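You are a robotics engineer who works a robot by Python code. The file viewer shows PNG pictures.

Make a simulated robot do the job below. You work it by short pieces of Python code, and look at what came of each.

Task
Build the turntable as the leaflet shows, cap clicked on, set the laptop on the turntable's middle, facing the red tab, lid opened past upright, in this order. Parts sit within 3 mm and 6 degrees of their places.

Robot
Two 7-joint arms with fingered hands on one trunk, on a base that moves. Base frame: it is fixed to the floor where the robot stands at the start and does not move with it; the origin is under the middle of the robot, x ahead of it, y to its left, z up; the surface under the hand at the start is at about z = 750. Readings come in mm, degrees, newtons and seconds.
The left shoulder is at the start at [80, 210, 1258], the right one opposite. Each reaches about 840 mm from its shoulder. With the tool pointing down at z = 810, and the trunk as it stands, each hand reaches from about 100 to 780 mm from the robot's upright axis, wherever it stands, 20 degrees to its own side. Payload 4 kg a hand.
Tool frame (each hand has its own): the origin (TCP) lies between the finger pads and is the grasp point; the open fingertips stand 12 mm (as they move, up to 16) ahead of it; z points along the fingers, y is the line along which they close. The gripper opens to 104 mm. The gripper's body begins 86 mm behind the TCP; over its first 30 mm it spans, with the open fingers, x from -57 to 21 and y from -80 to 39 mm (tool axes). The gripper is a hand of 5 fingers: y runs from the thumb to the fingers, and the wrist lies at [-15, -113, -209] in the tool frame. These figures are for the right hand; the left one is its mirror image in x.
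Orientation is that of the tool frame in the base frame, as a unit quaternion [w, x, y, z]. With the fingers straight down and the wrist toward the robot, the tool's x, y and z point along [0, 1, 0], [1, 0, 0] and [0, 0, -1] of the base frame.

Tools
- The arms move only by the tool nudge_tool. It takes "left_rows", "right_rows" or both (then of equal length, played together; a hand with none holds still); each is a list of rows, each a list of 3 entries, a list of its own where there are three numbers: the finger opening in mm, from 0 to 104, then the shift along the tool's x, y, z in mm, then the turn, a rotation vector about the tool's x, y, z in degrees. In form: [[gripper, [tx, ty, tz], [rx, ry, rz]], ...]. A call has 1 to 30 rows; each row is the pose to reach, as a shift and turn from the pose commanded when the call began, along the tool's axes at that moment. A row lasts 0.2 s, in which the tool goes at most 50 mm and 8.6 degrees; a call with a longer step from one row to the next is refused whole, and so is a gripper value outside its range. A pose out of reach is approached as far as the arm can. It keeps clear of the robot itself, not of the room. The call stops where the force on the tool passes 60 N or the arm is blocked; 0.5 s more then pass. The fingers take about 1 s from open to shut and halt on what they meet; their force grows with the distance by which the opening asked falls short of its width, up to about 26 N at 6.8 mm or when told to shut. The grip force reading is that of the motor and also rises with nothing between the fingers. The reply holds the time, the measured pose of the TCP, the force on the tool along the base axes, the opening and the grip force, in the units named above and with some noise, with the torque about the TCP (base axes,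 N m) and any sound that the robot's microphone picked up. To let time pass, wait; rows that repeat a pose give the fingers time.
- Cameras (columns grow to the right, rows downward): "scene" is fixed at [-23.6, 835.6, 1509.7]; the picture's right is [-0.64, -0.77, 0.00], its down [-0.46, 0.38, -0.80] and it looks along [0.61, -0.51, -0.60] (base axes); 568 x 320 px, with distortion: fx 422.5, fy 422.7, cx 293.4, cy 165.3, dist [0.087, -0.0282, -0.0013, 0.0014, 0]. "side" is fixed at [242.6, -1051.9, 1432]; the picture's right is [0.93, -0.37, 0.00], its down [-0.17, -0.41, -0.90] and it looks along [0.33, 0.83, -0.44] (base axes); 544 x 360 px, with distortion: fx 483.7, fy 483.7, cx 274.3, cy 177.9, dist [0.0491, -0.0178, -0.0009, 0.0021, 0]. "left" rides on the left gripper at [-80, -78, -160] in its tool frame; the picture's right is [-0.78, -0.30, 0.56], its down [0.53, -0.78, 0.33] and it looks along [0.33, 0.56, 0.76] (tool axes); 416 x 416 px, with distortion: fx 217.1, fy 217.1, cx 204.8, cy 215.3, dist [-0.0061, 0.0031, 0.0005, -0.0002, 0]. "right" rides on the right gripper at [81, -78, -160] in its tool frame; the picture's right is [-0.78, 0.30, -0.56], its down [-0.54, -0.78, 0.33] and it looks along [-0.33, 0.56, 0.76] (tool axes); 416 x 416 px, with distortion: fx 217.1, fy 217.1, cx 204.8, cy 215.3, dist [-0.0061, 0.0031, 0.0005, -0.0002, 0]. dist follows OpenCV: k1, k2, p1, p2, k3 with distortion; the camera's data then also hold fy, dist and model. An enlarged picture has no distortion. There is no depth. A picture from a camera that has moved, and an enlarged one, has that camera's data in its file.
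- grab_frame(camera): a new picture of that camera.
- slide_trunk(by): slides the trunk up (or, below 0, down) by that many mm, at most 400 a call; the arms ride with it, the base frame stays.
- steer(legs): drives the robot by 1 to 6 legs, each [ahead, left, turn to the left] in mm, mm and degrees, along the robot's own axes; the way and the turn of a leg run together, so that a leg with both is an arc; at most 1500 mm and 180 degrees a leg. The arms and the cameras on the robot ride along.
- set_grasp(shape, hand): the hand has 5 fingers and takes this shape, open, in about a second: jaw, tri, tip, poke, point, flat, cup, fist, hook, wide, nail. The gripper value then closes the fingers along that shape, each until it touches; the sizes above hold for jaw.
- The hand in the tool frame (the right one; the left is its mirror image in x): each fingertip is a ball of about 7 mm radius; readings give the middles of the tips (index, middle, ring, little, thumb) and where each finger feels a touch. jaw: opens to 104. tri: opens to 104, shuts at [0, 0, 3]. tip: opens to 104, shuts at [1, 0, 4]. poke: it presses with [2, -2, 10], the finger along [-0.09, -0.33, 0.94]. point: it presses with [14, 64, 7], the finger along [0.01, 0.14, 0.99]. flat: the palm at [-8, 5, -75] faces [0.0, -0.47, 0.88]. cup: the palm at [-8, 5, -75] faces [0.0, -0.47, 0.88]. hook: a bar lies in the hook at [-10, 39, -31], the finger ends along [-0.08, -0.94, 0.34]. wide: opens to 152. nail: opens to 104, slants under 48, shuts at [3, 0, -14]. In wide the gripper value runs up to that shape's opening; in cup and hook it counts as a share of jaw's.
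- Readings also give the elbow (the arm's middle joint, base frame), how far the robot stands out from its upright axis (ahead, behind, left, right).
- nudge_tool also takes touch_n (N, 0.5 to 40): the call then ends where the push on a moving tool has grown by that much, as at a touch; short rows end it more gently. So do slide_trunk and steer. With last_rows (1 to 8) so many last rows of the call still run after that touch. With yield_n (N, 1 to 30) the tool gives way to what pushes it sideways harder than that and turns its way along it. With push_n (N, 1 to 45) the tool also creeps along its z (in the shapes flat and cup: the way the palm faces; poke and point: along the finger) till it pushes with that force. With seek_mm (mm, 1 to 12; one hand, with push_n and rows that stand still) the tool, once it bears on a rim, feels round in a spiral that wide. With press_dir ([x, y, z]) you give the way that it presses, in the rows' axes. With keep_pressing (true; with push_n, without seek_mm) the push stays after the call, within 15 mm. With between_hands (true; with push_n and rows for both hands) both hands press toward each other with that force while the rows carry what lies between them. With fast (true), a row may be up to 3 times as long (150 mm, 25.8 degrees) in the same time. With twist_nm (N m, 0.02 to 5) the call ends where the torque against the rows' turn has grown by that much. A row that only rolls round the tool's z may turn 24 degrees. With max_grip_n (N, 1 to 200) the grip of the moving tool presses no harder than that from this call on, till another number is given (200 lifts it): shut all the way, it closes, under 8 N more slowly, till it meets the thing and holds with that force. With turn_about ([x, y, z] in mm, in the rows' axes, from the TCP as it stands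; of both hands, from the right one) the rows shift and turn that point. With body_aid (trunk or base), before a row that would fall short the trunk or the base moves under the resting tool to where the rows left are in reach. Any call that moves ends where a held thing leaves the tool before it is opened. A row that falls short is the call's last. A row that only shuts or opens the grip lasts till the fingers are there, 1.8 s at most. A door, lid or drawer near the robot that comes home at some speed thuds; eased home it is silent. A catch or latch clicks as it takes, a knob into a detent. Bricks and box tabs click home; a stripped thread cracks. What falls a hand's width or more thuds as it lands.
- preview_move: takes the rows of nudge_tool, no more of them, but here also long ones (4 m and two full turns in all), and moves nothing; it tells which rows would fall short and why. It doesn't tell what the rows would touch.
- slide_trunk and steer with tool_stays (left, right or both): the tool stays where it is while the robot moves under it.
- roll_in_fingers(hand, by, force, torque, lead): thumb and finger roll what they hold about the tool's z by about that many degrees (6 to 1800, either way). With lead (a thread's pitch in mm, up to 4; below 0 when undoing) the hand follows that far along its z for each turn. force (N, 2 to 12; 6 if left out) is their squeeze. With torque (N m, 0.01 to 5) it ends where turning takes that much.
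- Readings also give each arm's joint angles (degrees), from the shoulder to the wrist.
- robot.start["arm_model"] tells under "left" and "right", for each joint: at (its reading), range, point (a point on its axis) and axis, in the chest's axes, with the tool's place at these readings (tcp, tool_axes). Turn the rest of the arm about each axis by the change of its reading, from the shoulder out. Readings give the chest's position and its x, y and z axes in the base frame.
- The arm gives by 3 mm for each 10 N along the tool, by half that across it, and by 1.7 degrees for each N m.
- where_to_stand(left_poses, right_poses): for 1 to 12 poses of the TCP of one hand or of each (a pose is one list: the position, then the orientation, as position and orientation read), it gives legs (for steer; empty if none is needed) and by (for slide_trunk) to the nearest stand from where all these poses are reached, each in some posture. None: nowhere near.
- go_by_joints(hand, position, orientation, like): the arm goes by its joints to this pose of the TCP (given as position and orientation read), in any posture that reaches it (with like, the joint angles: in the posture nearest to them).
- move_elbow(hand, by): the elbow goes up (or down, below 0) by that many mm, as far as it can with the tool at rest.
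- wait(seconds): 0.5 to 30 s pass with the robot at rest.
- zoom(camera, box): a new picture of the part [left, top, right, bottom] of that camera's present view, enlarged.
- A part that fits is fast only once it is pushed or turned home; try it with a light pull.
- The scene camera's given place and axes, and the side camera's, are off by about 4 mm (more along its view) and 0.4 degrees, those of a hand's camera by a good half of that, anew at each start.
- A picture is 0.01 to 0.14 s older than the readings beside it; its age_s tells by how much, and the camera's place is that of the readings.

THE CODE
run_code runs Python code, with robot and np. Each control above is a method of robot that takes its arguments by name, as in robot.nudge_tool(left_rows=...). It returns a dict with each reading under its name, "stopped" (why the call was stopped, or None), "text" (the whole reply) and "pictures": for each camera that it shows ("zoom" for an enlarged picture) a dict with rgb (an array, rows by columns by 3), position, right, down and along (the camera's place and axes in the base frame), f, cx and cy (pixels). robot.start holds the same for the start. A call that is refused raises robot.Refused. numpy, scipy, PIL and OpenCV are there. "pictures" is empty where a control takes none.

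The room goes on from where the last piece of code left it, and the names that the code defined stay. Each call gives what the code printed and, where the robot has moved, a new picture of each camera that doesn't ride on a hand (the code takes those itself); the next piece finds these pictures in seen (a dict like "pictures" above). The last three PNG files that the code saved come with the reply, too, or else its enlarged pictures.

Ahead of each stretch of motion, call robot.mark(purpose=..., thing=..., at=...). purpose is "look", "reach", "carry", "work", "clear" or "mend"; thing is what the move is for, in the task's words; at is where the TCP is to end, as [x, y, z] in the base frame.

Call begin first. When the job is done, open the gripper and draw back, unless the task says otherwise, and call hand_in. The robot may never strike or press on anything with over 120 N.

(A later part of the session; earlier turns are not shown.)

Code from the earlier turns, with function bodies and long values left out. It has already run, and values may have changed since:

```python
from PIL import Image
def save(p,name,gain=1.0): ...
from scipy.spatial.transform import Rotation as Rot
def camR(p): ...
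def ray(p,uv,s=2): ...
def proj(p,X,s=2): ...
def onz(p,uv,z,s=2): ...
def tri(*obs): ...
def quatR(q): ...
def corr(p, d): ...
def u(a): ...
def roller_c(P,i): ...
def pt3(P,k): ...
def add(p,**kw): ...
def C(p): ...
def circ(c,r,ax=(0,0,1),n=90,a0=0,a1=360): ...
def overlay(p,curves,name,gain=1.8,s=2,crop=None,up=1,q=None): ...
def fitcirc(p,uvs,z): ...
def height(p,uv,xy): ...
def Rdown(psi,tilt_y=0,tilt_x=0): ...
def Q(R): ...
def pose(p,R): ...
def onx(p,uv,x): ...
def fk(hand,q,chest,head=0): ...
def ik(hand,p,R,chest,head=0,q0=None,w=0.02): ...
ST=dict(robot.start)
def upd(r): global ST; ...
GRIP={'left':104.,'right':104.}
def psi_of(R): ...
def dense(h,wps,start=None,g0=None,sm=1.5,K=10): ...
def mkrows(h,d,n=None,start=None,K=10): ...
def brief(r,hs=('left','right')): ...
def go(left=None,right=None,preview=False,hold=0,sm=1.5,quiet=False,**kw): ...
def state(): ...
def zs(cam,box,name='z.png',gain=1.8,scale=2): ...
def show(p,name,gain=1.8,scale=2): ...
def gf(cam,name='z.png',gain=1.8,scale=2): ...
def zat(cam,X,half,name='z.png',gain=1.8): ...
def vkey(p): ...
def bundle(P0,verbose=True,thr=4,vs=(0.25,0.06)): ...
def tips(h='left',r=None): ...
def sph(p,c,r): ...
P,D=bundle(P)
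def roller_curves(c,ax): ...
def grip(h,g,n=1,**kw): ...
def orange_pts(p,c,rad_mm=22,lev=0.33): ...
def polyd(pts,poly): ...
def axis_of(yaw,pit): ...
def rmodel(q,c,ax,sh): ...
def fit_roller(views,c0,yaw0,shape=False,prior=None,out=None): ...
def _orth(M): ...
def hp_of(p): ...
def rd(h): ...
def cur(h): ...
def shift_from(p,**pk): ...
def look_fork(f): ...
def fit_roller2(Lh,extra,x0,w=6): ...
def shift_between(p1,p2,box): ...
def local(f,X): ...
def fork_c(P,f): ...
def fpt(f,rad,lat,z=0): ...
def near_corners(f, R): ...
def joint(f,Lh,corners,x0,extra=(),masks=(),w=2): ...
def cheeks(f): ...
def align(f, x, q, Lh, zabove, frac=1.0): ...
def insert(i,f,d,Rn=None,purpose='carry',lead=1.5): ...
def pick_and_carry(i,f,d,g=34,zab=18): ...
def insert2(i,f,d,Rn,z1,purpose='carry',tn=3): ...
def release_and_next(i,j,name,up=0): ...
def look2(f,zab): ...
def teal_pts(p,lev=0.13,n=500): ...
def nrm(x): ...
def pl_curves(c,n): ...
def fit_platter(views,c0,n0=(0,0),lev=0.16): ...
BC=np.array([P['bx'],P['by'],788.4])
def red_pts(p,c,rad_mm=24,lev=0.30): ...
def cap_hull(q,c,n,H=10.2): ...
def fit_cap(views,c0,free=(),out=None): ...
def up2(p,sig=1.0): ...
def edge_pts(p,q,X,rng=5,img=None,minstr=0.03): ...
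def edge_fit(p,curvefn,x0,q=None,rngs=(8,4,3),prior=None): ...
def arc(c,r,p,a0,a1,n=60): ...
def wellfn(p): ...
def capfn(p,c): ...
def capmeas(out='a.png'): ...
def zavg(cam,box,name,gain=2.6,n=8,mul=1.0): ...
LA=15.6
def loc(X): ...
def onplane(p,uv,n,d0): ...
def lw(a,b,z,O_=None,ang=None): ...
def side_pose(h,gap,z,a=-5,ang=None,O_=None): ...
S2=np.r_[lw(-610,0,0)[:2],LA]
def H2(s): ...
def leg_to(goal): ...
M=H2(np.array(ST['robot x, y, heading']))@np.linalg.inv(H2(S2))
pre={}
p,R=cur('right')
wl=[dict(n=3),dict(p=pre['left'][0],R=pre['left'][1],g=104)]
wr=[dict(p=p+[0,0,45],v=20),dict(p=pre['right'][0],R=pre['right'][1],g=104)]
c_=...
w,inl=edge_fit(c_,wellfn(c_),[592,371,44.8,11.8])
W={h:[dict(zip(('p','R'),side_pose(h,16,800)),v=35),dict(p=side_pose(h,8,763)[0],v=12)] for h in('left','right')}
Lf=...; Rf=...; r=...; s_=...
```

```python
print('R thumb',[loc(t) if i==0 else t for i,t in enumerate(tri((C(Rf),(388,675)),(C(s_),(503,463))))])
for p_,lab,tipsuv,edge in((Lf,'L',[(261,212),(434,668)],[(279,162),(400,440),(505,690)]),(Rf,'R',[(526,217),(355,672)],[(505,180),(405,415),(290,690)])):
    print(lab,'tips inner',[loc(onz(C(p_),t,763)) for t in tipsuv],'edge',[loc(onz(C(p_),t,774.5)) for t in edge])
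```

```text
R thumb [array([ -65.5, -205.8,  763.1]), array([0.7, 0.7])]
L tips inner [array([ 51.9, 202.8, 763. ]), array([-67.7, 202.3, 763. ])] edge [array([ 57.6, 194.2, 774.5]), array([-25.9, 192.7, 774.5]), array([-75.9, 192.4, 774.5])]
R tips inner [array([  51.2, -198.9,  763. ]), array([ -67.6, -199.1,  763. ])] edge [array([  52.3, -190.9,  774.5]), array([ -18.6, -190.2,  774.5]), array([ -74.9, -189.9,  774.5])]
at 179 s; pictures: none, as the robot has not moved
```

```python
W={}
for h,s,g,dy in(('left',1,8.3,0.55),('right',-1,7.5,-0.5)):
    p,R=cur(h); W[h]=[dict(p=p-u(LA+90)*s*g+[0,0,-4.3],R=Rot.from_euler('z',dy,degrees=True).as_matrix()@R,v=4)]
robot.mark(purpose='reach',thing='laptop',at=[float(t) for t in W['right'][0]['p']])
r=go(sm=1,**W)
def both(n,shift=None,**kw):
    rows={}
    for h in('left','right'):
        R=rd(h)[1]; rows[h+'_rows']=[[GRIP[h],[float(t) for t in (R.T@(np.array(shift[i],float) if shift is not None else np.zeros(3)))],[0,0,0]] for i in range(n)]
    r=upd(robot.nudge_tool(**rows,**kw)); brief(r)
    for h in('left','right'): print(h,'tips',r[h+'_fingertips'][0],r[h+'_fingertips'][4],'pos',loc(rd(h)[0]),'F',np.round([np.dot(r[h+'_wrist_force'],u(LA)),np.dot(r[h+'_wrist_force'],u(LA+90)),r[h+'_wrist_force'][2]],1))
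    return r
r=both(6,push_n=20,between_hands=True)
Lf=zs('left',[150,150,330,370],'a.png',2.4); Rf=zs('right',[90,150,270,370],'b.png',2.4); s_=zs('side',[240,110,330,170],'c.png',2.6)
```

```text
t 186.0 stopped: None
  left [804.3, 809.0, 764.8] psi 15.8 z [0.128, -0.454, -0.882] F [0.4, 0.0, 0.4] T [0.02, 0.03, 0.01] w 97.8 gf 0.0
  right [910.8, 422.6, 763.6] psi 15.3 z [-0.122, 0.457, -0.881] F [-0.1, -1.4, 1.3] T [0.0, -0.02, 0.05] w 96.8 gf 0.1
  | right_touch: [-, -, -, -, [5.4, -60.3, 5.6]]
  | left joints allow a turn about the tool's z of: [40.0, -100.0]
  | right joints allow a turn about the tool's z of: [100.0, -40.0]
t 188.0 stopped: None
  left [808.3, 803.7, 766.6] psi 16.5 z [0.134, -0.444, -0.886] F [-7.5, 19.7, 0.0] T [0.03, 0.09, 0.05] w 97.9 gf 0.2
  right [908.9, 427.9, 762.7] psi 14.7 z [-0.115, 0.449, -0.886] F [2.0, -24.4, -1.8] T [-0.08, -0.11, -0.11] w 90.7 gf 0.0
  | left_mean force: [-4.05, 12.0, 1.01]
  | left_touch: [[-1.1, 59.1, 5.1], -, -, -, [0.2, -60.8, 2.7]]
  | right_mean force: [1.29, -14.64, 0.47]
  | right_touch: [[1.0, 61.8, 5.0], -, -, -, [-0.2, -64.4, 5.5]]
  | left joints allow a turn about the tool's z of: [50.0, -100.0]
  | right joints allow a turn about the tool's z of: [100.0, -50.0]
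left tips [2.0, 56.7, 2.0] [5.2, -61.7, 1.6] pos [ -1.5 194.3 766.6] F [-1.9 21.   0. ]
right tips [-2.5, 58.0, 2.0] [-5.2, -59.2, -1.0] pos [  -5.7 -194.7  762.7] F [ -4.6 -24.   -1.8]
at 193 s; pictures: scene, side, a.png, b.png, c.png
```

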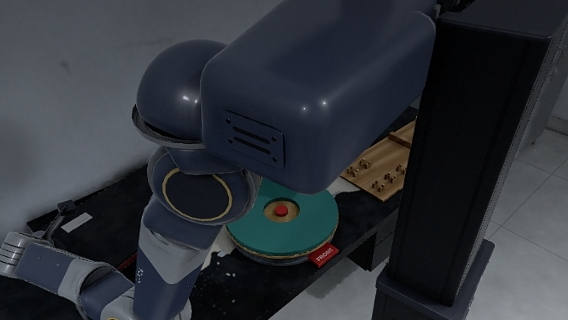

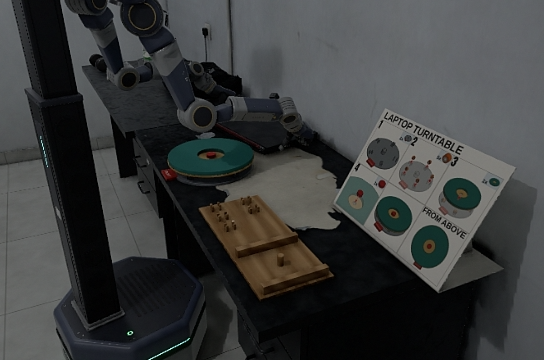

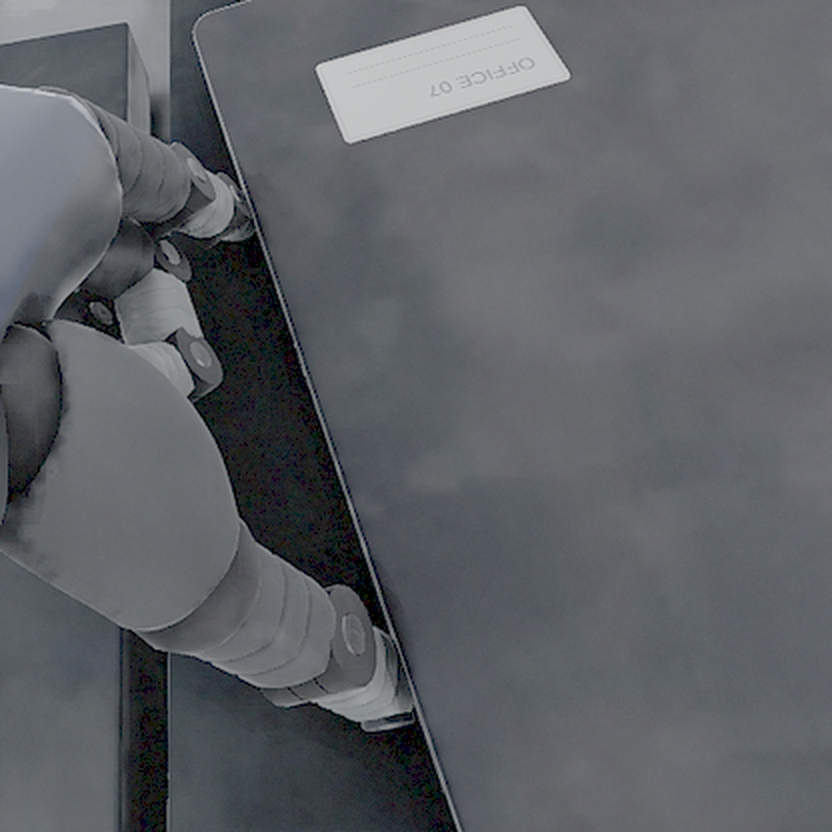

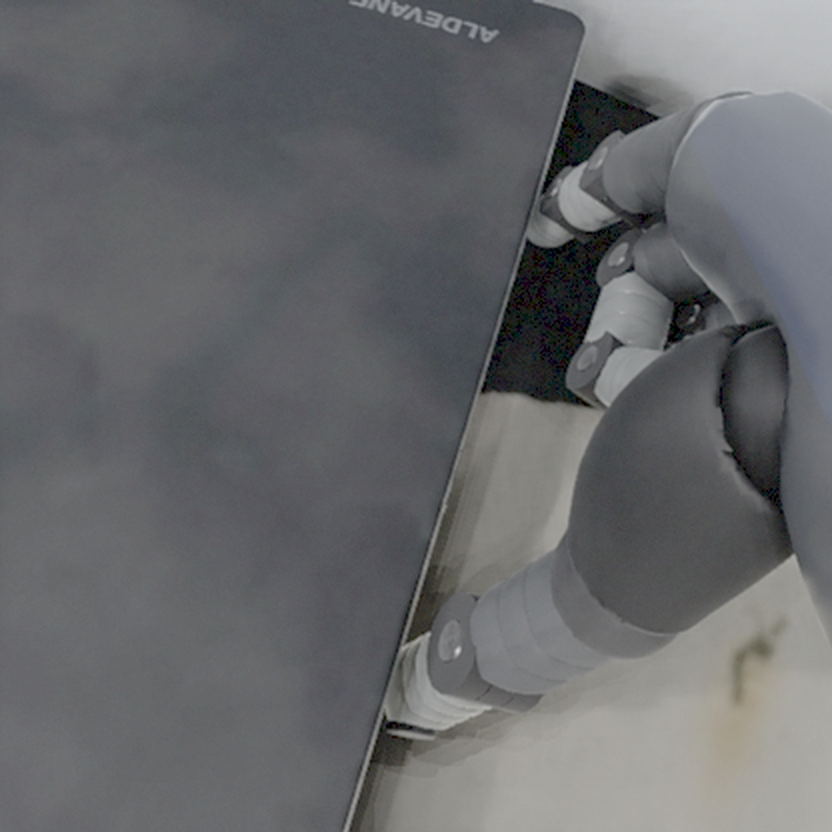

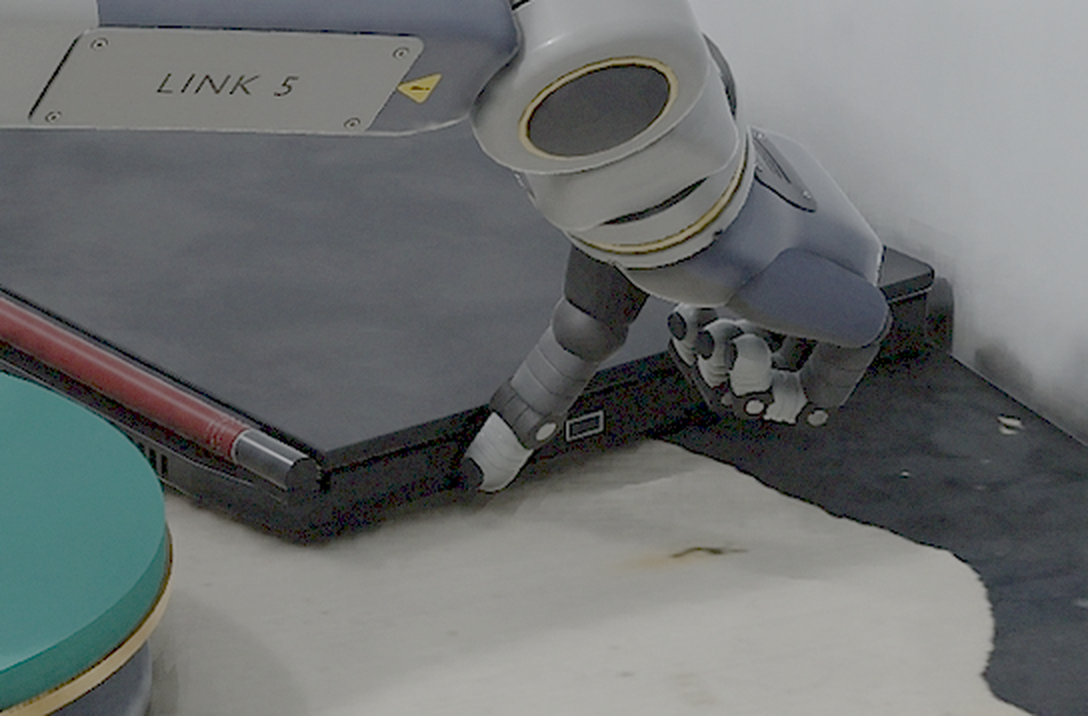

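```python
ps=gf('scene','s0.png'); pd=gf('side','s1.png'); pl=gf('left',None); pr=gf('right',None)
a=np.hstack([pl['rgb'],pr['rgb']]).astype(float); a=np.clip(255*(a/255)**(1/1.8),0,255).astype(np.uint8)
Image.fromarray(a).resize((a.shape[1]*2,a.shape[0]*2),Image.LANCZOS).save('h.png')
print(D)
```

```text
{'scene': array([-4.9, -1.1,  3.3, -0. , -0.3, -0.1]), 'side': array([-2.4, -1.5,  1.2, -0.1,  0.1,  0.1]), 'left': array([ 0.3, -0.3,  0.1, -0.3,  0. , -0.3]), 'right': array([-1.3, -1.1, -0. , -0.1, -0. ,  0.2])}
at 199 s; pictures: s0.png, s1.png, h.png
```

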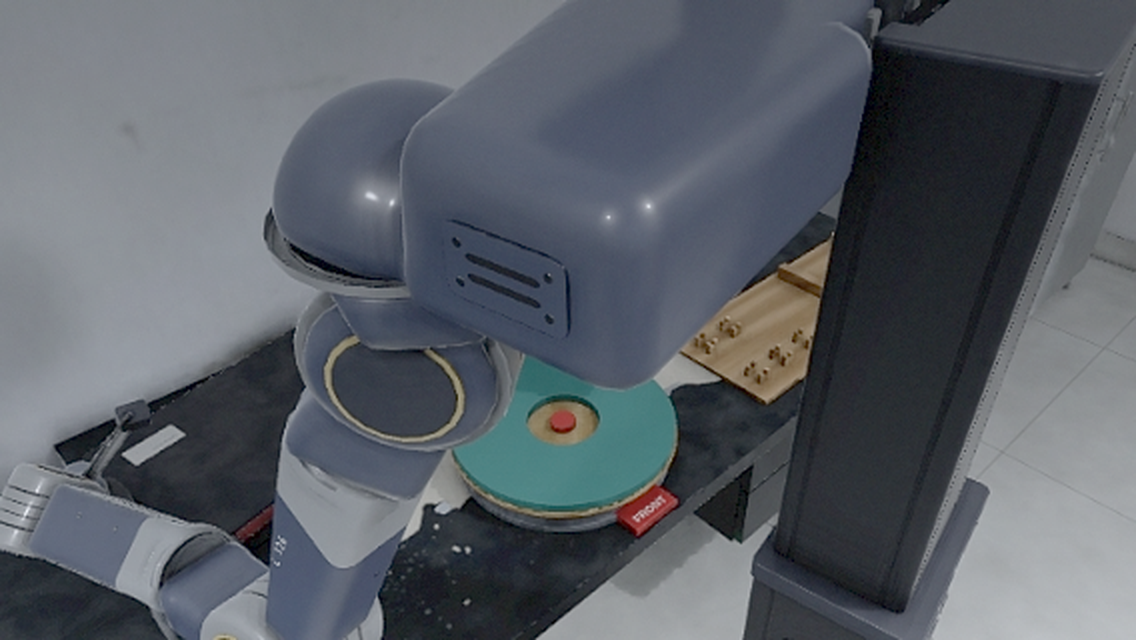

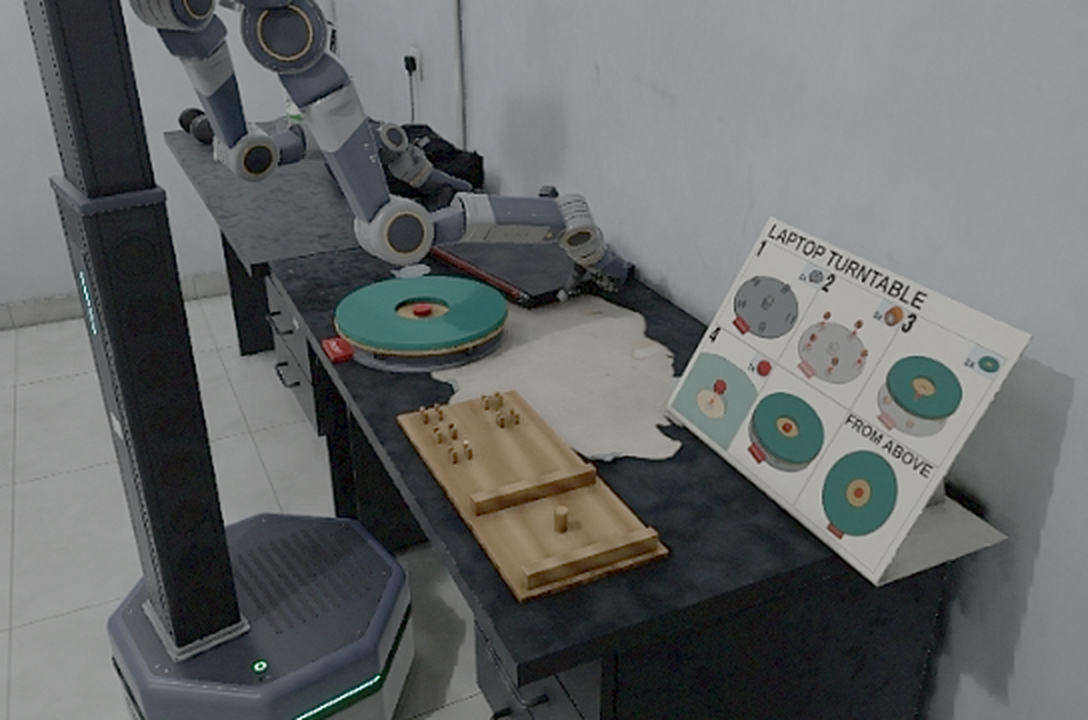

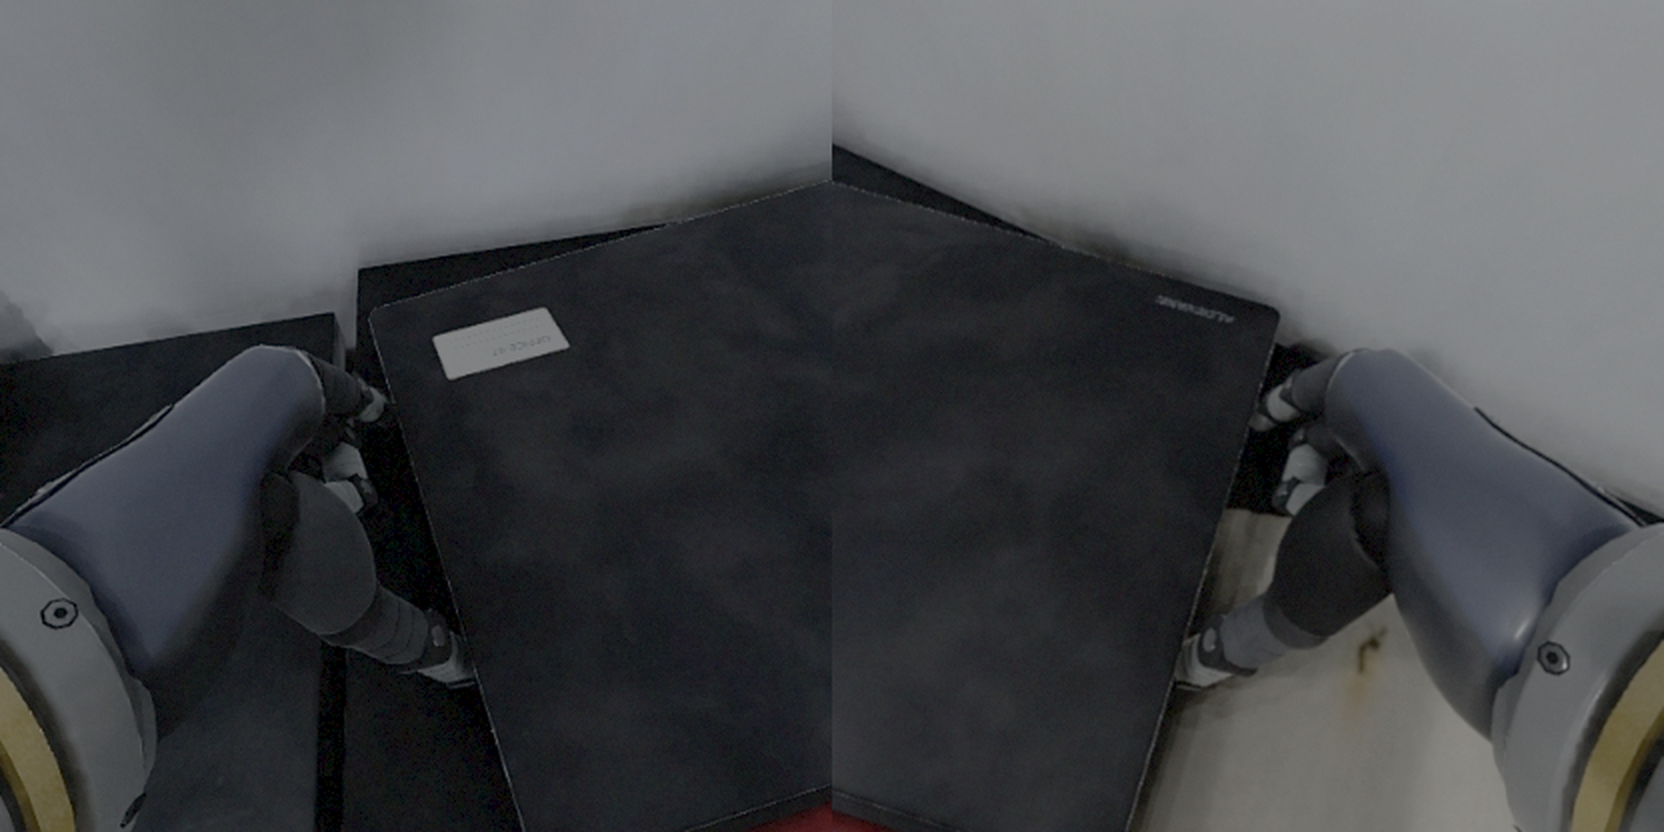

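```python
robot.mark(purpose='carry',thing='laptop',at=[545,557,816])
L0=dict(ST); pl0,pr0=pl,pr
r=both(9,shift=[[0,0,z] for z in (0,0,0,1.5,4,7,10,10,10)],push_n=28,between_hands=True)
pl=gf('left',None); pr=gf('right',None)
def pair(pl,pr,name='h.png',gain=1.8):
    a=np.hstack([pl['rgb'],pr['rgb']]).astype(float); a=np.clip(255*(a/255)**(1/gain),0,255).astype(np.uint8)
    Image.fromarray(a).resize((a.shape[1]*2,a.shape[0]*2),Image.LANCZOS).save(name)
pair(pl,pr)
z=zat('side',lw(-60,-190,765),45,'z.png',2.4)
```

```text
t 201.4 stopped: None
  left [807.7, 803.7, 772.3] psi 18.5 z [0.142, -0.435, -0.889] F [-5.7, 28.3, -7.8] T [0.12, 0.24, 0.9] w 91.3 gf 0.0
  right [912.4, 428.6, 769.6] psi 12.7 z [-0.103, 0.444, -0.89] F [8.5, -26.7, -8.5] T [-0.21, 0.12, -0.93] w 90.5 gf 0.0
  | left_mean force: [-6.52, 26.78, -9.12]
  | left_touch: [[-1.9, 60.3, 7.0], -, -, -, [1.6, -63.2, 4.1]]
  | right_mean force: [9.03, -26.62, -9.31]
  | right_touch: [[1.5, 60.5, 6.7], -, -, -, [-3.4, -61.8, 4.9]]
  | left joints allow a turn about the tool's z of: [50.0, -110.0]
  | right joints allow a turn about the tool's z of: [110.0, -50.0]
left tips [0.0, 55.0, 2.2] [7.1, -58.9, -0.9] pos [ -2.1 194.4 772.3] F [ 2.1 28.8 -7.8]
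right tips [-1.2, 54.9, 2.8] [-8.5, -59.1, -0.2] pos [  -2.1 -195.   769.6] F [  1.  -28.   -8.5]
at 206 s; pictures: scene, side, h.png, z.png
```

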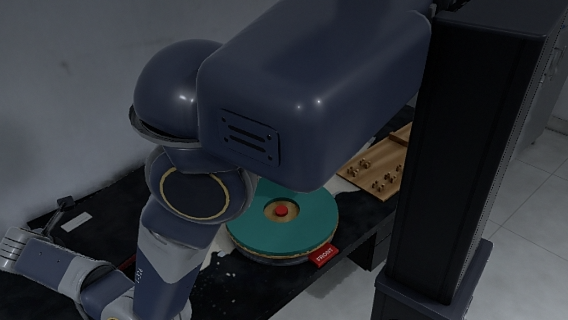

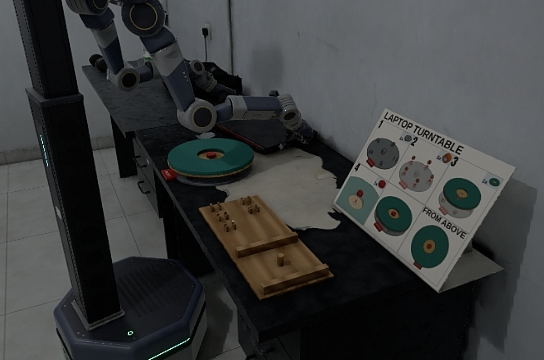

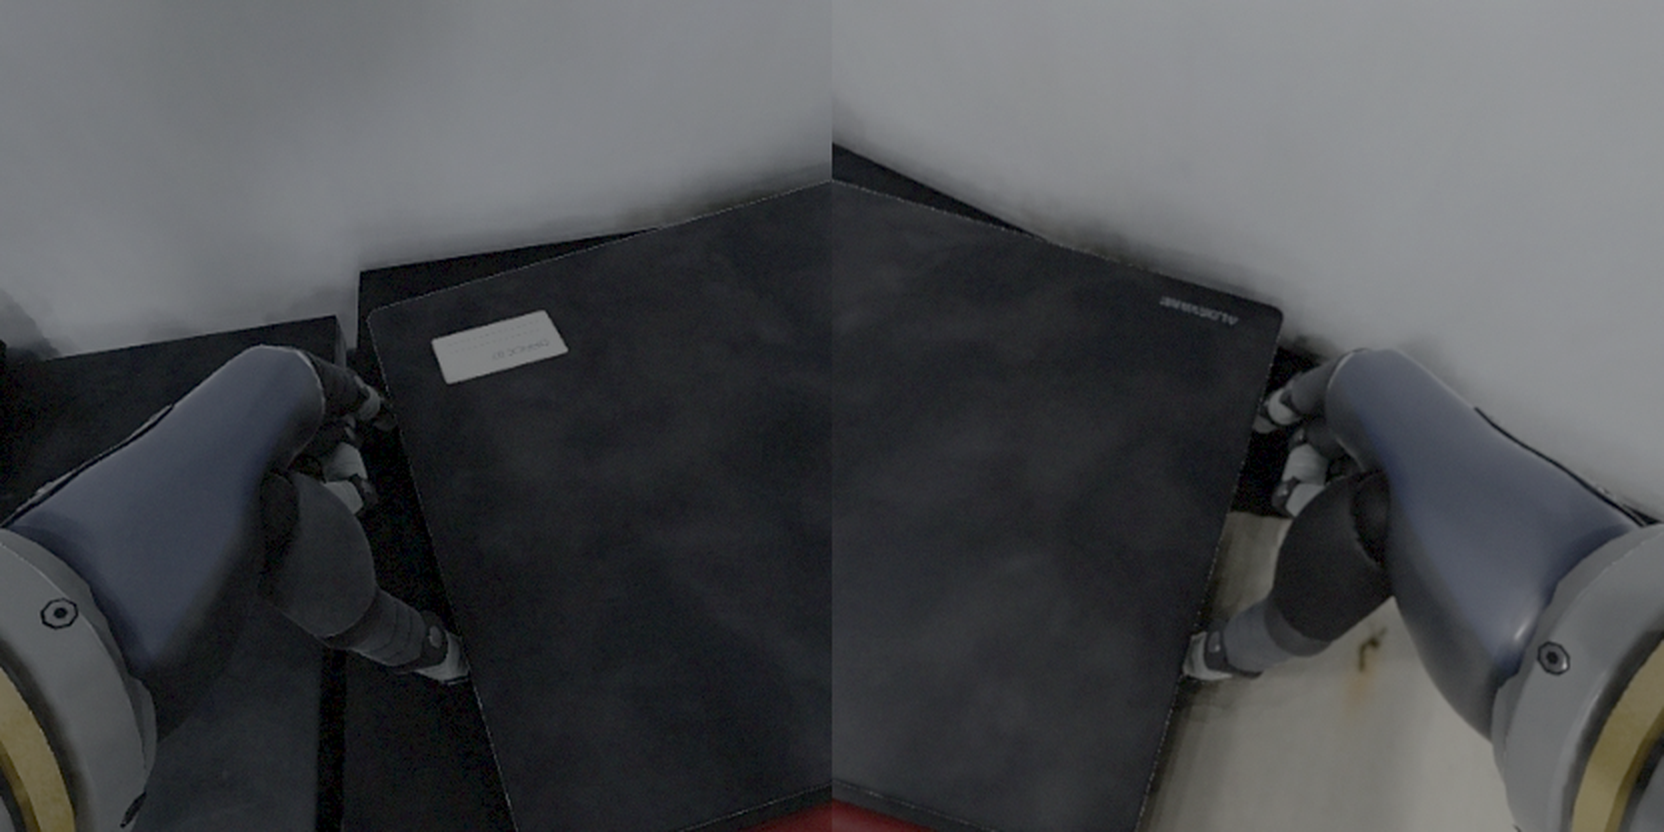

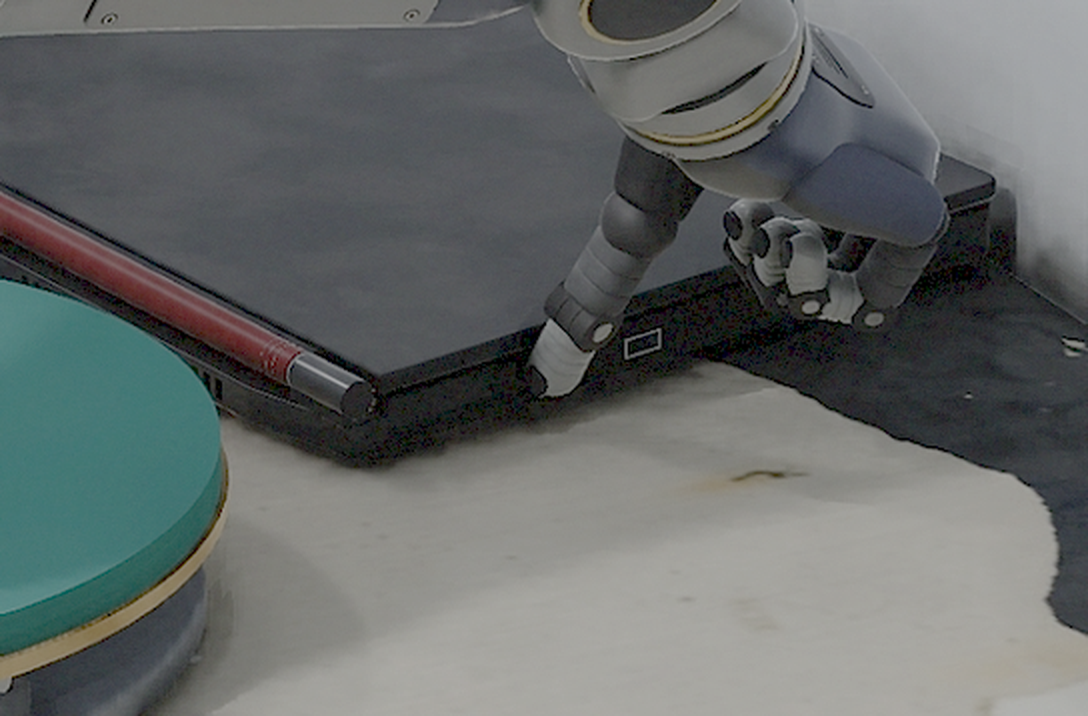

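```python
def lid_curve(z=775.3,O_=None,ang=None): return np.array([lw(a,b,z,O_,ang) for a,b in((-119.5,-191),(123.5,-191),(123.5,193),(-119.5,193),(-119.5,-191))])
overlay(z,[lid_curve(),lid_curve(780.3),np.array([lw(-127.5,-191,770)]),np.array([lw(-127.5,-191,775)])],'o.png',2.4)
g=robot.grab_frame(camera='left'); print(g.keys()); print(g['text'][:600])
print(psi_of(quatR(L0['left_orientation'])),psi_of(quatR(L0['right_orientation'])))
```

```text
dict_keys(['stopped', 'text', 'taken', 'pictures'])
taken
16.52656006203067 14.682210507921937
at 208 s; pictures: o.png
```

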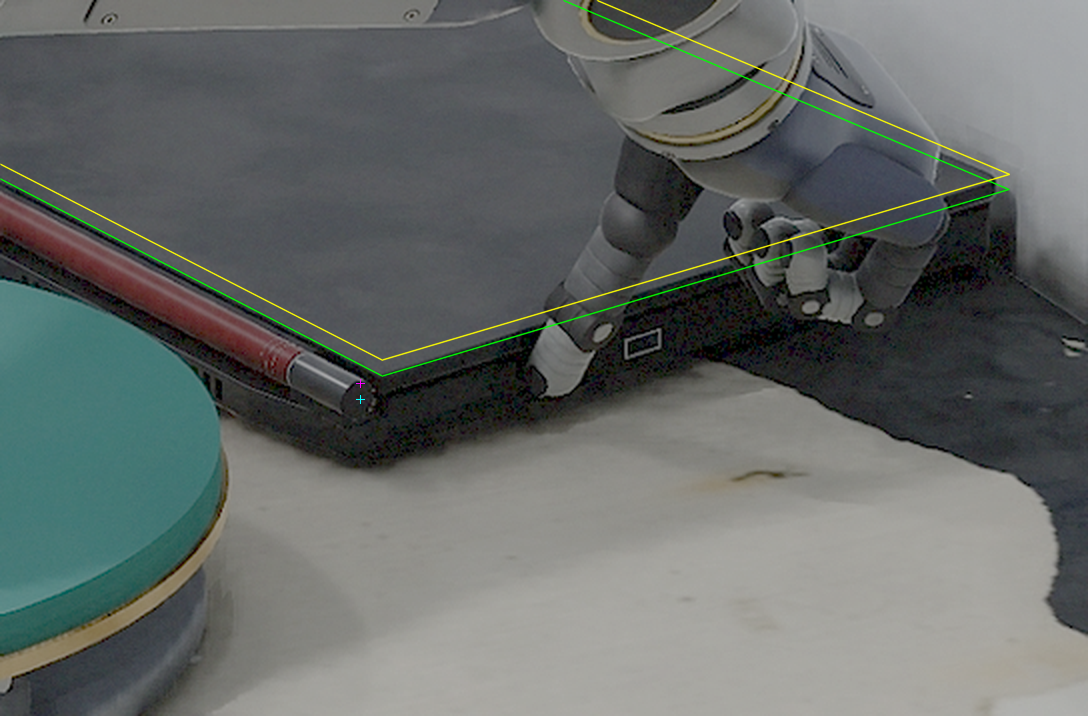

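```python
def tipsw(S,h):
    p=np.array(S[h+'_position'],float); R=quatR(S[h+'_orientation']); t=S[h+'_fingertips']
    return [loc(p+R@np.array(t[i])).tolist() for i in (0,4)]
for h in('left','right'):
    print(h,'before',tipsw(L0,h),'now',tipsw(ST,h))
    for P_ in (pl0 if h=='left' else pr0, pl if h=='left' else pr):
        p,R=P_['tool']; print('   cam pose',loc(p),round(psi_of(R),1),np.round(R[:,2],3))
print(shift_between(pl0,pl,(420,290,590,400)),shift_between(pl0,pl,(300,240,380,340)))
print(shift_between(pr0,pr,(310,280,420,340)),shift_between(pr0,pr,(480,600,600,740)))
z2=zavg('side',[270,128,320,161],'z2.png',2.6)
```

```text
left before [[55.2, 196.0, 764.0], [-63.3, 197.1, 762.6]] now [[52.9, 196.2, 770.1], [-61.3, 198.1, 770.1]]
   cam pose [ -0.3 198.1 765.4] 18.2 [ 0.2 -0.4 -0.9]
   cam pose [ -1.5 195.2 770. ] 18.6 [ 0.1 -0.4 -0.9]
right before [[52.3, -197.0, 759.9], [-64.9, -198.9, 761.0]] now [[52.7, -197.6, 766.4], [-61.5, -199.6, 766.1]]
   cam pose [  -1.3 -196.7  765.3] 12.7 [-0.1  0.5 -0.9]
   cam pose [  -2.6 -195.   769.9] 12.6 [-0.1  0.4 -0.9]
([-1.0199999809265137, 3.9600000381469727], 1.0) ([1.2300000190734863, 2.5399999618530273], 1.0)
([3.5899999141693115, 0.4099999964237213], 0.99) ([1.2899999618530273, 2.7799999713897705], 0.98)
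at 214 s; pictures: z2.png
```

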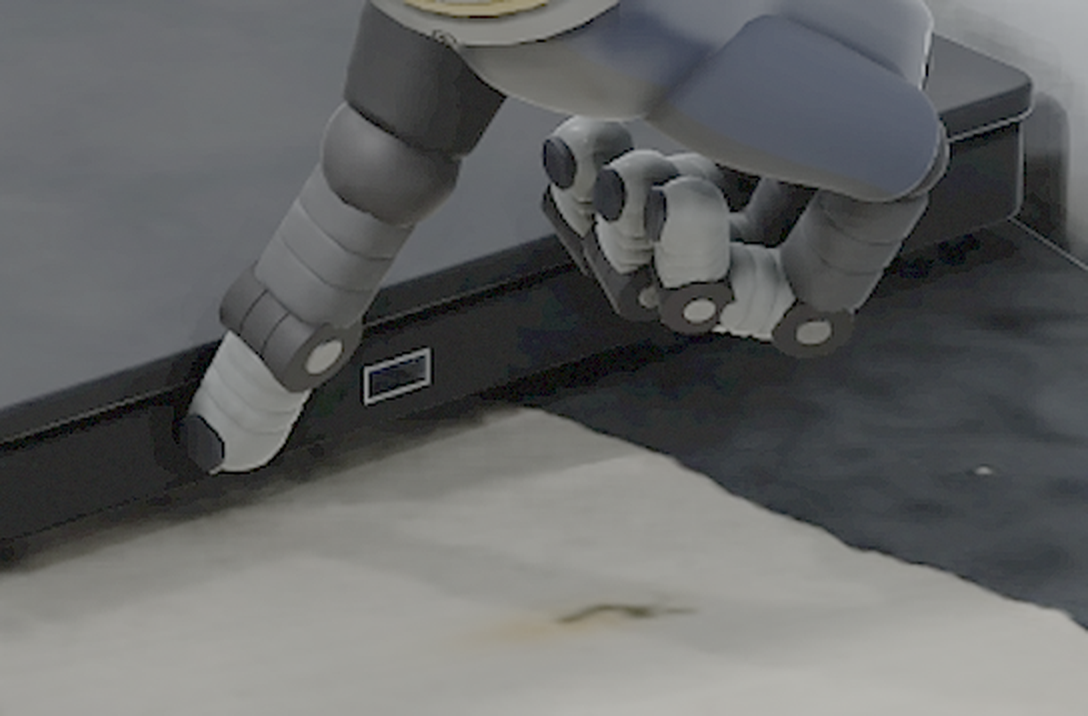

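```python
def status(r):
    for h in('left','right'):
        F=np.array(r.get(h+'_mean force',r[h+'_wrist_force'])); T=np.array(r[h+'_wrist_torque'])
        print(h,'pos',loc(np.array(r[h+'_position'],float)),'psi %.1f'%psi_of(quatR(r[h+'_orientation'])),'F',np.round([F@u(LA),F@u(LA+90),F[2]],1),'T',np.round([T@u(LA),T@u(LA+90),T[2]],2).tolist(),'tips',r[h+'_fingertips'][0],r[h+'_fingertips'][4],'w',tipsw(r,h),'touch',r.get(h+'_touch'))
r=upd(robot.wait(seconds=1.0)); status(r)
pl2=gf('left',None); pr2=gf('right',None)
print(shift_between(pl,pl2,(420,290,590,400)),shift_between(pl,pl2,(300,240,380,340)))
print(shift_between(pr,pr2,(310,280,420,340)),shift_between(pr,pr2,(480,600,600,740)))
pd2=gf('side',None)
print(shift_between(pd,pd2,(440,250,540,305)))
```

```text
left pos [ -2.3 194.5 772.2] psi 18.5 F [ 1.2 27.8 -8.6] T [0.17, 0.24, 0.87] tips [0.0, 55.0, 2.2] [7.1, -58.9, -0.9] w [[52.7, 196.3, 769.8], [-61.5, 198.2, 770.2]] touch [[-2.6, 59.0, 7.6], None, None, None, [3.5, -63.1, 4.0]]
right pos [  -2.3 -195.1  770.1] psi 12.7 F [  0.3 -28.8  -8. ] T [-0.14, 0.3, -0.87] tips [-1.2, 54.9, 2.8] [-8.0, -58.7, -0.2] w [[52.5, -197.6, 766.6], [-61.4, -199.3, 767.2]] touch [[1.5, 59.8, 6.8], None, None, None, [-4.2, -62.2, 5.4]]
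([-0.11999999731779099, -0.10000000149011612], 1.0) ([-0.17000000178813934, -0.20999999344348907], 1.0)
([-0.5600000023841858, 0.6899999976158142], 1.0) ([-0.009999999776482582, 0.05999999865889549], 1.0)
([-0.18000000715255737, -0.009999999776482582], 0.99)
at 220 s; pictures: scene, side
```

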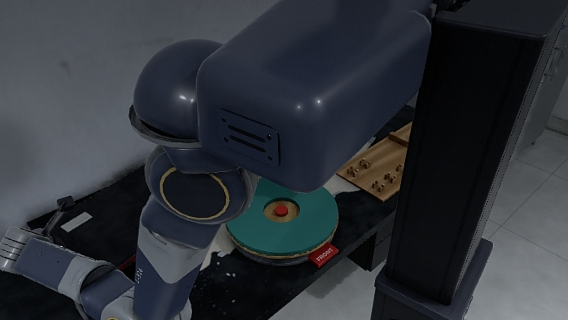

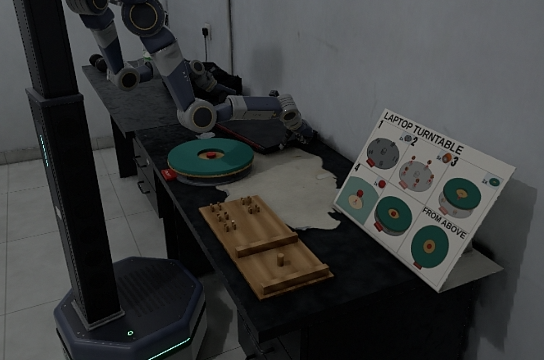

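```python
ps2=gf('scene',None)
print('sticker',shift_between(ps,ps2,(130,420,200,474)),'bg',shift_between(ps,ps2,(610,480,690,540)))
print('hinge',shift_between(ps,ps2,(236,500,274,540)))
print('side hinge end',shift_between(pd,pd2,(500,280,545,310)),'bg',shift_between(pd,pd2,(310,330,370,370)))
for n in ('sticker',):
    print(proj(C(ps),[lw(90,140,775.3),lw(90,140,776.3)]))
for h in('left','right'):
    print(h,[ (k,ST[h+'_'+k]) for k in('fingertips','touch')])
za=zs('right',[170,160,250,240],'a.png',2.4); zb=zs('right',[140,290,220,370],'b.png',2.4)
```

```text
sticker ([-0.3799999952316284, -1.059999942779541], 1.0) bg ([0.03999999910593033, -0.05000000074505806], 1.0)
hinge ([-4.099999904632568, 4.190000057220459], 0.88)
side hinge end ([-0.38999998569488525, 0.09000000357627869], 0.98) bg ([-0.0, 0.0], 1.0)
[[138.5 442.6]
 [138.3 442. ]]
left [('fingertips', [[0.0, 55.0, 2.2], [9.0, -2.9, -47.1], [24.8, -7.1, -55.9], [36.4, -8.1, -61.5], [7.1, -58.9, -0.9]]), ('touch', [[-2.6, 59.0, 7.6], None, None, None, [3.5, -63.1, 4.0]])]
right [('fingertips', [[-1.2, 54.9, 2.8], [-9.1, -3.8, -47.1], [-24.4, -6.8, -55.9], [-36.1, -9.3, -62.1], [-8.0, -58.7, -0.2]]), ('touch', [[1.5, 59.8, 6.8], None, None, None, [-4.2, -62.2, 5.4]])]
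at 225 s; pictures: a.png, b.png
```

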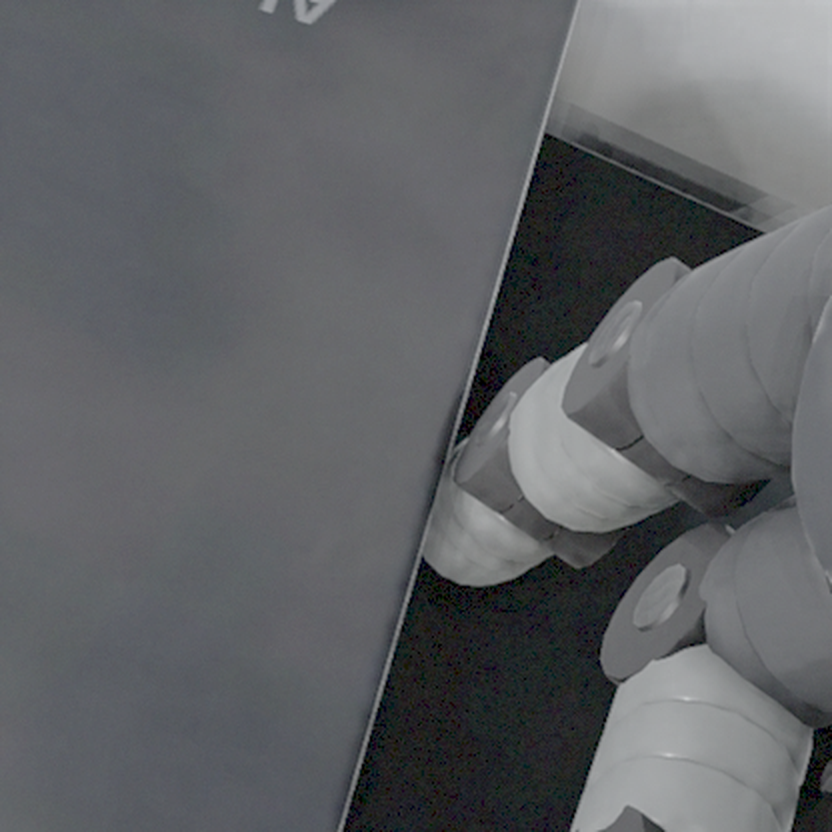

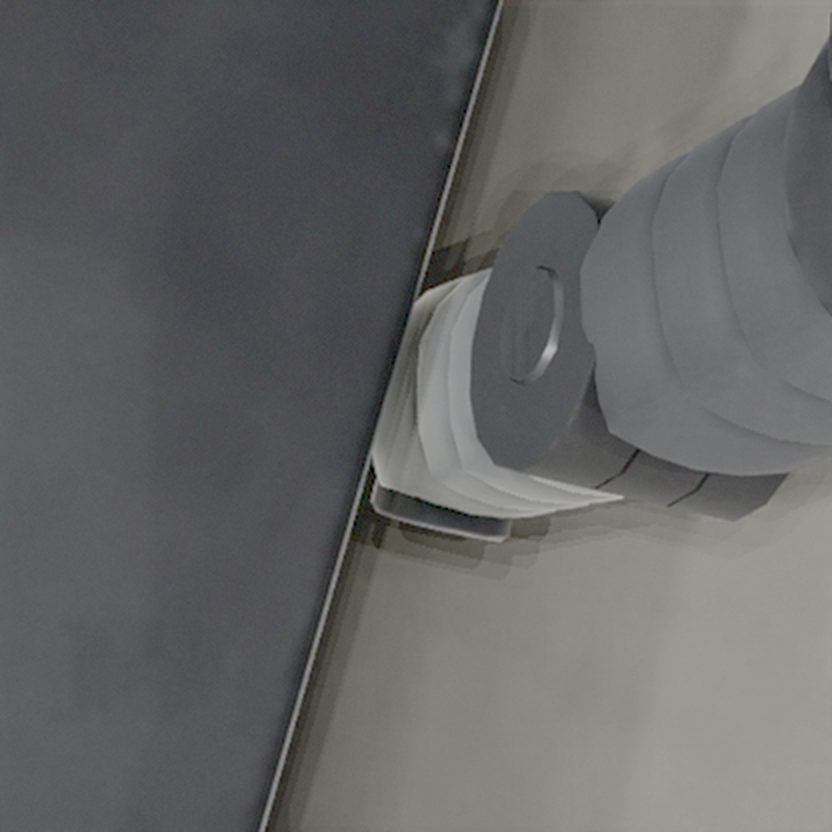

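```python
print('right hand body',shift_between(pd,pd2,(585,250,630,285)),'thumb',shift_between(pd,pd2,(556,280,580,304)),'corner',shift_between(pd,pd2,(624,258,640,282)))
print(np.diff(proj(C(pd),[lw(0,-220,800),lw(0,-220,801)]),axis=0),np.diff(proj(C(pd),[lw(0,-220,800),lw(0,-219,800)]),axis=0),np.diff(proj(C(pd),[lw(0,-220,800),lw(1,-220,800)]),axis=0))
def crop(p,box,k=8,g=2.4):
    a=np.clip(255*(p['rgb']/255.)**(1/g),0,255).astype(np.uint8)[box[1]:box[3],box[0]:box[2]]
    return np.array(Image.fromarray(a).resize((a.shape[1]*k,a.shape[0]*k),Image.BICUBIC))
Image.fromarray(np.hstack([crop(pd,(250,105,325,160)),crop(pd2,(250,105,325,160))])).save('a.png')
Image.fromarray(np.vstack([np.hstack([crop(q,(180,170,250,230)) for q in (pr0,pr2)]),np.hstack([crop(q,(150,300,220,360)) for q in (pr0,pr2)])])).save('b.png')
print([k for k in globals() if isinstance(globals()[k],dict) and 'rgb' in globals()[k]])
```

```text
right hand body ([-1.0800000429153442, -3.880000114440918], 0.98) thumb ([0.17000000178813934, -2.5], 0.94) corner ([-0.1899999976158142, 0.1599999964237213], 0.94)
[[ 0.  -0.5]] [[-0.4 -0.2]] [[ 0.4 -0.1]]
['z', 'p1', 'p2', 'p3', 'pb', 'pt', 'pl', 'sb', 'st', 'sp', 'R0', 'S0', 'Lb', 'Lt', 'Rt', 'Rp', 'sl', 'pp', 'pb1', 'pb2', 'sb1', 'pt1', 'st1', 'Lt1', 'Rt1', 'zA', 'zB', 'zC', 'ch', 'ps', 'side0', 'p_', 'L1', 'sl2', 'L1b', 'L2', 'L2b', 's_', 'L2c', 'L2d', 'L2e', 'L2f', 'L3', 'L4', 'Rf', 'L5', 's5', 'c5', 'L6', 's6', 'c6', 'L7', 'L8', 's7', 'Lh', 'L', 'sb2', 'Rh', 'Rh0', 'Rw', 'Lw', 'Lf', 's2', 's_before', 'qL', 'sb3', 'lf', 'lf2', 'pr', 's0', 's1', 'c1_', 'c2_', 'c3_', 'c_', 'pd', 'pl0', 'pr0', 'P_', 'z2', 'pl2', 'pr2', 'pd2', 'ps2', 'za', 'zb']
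at 225 s; pictures: a.png, b.png
```

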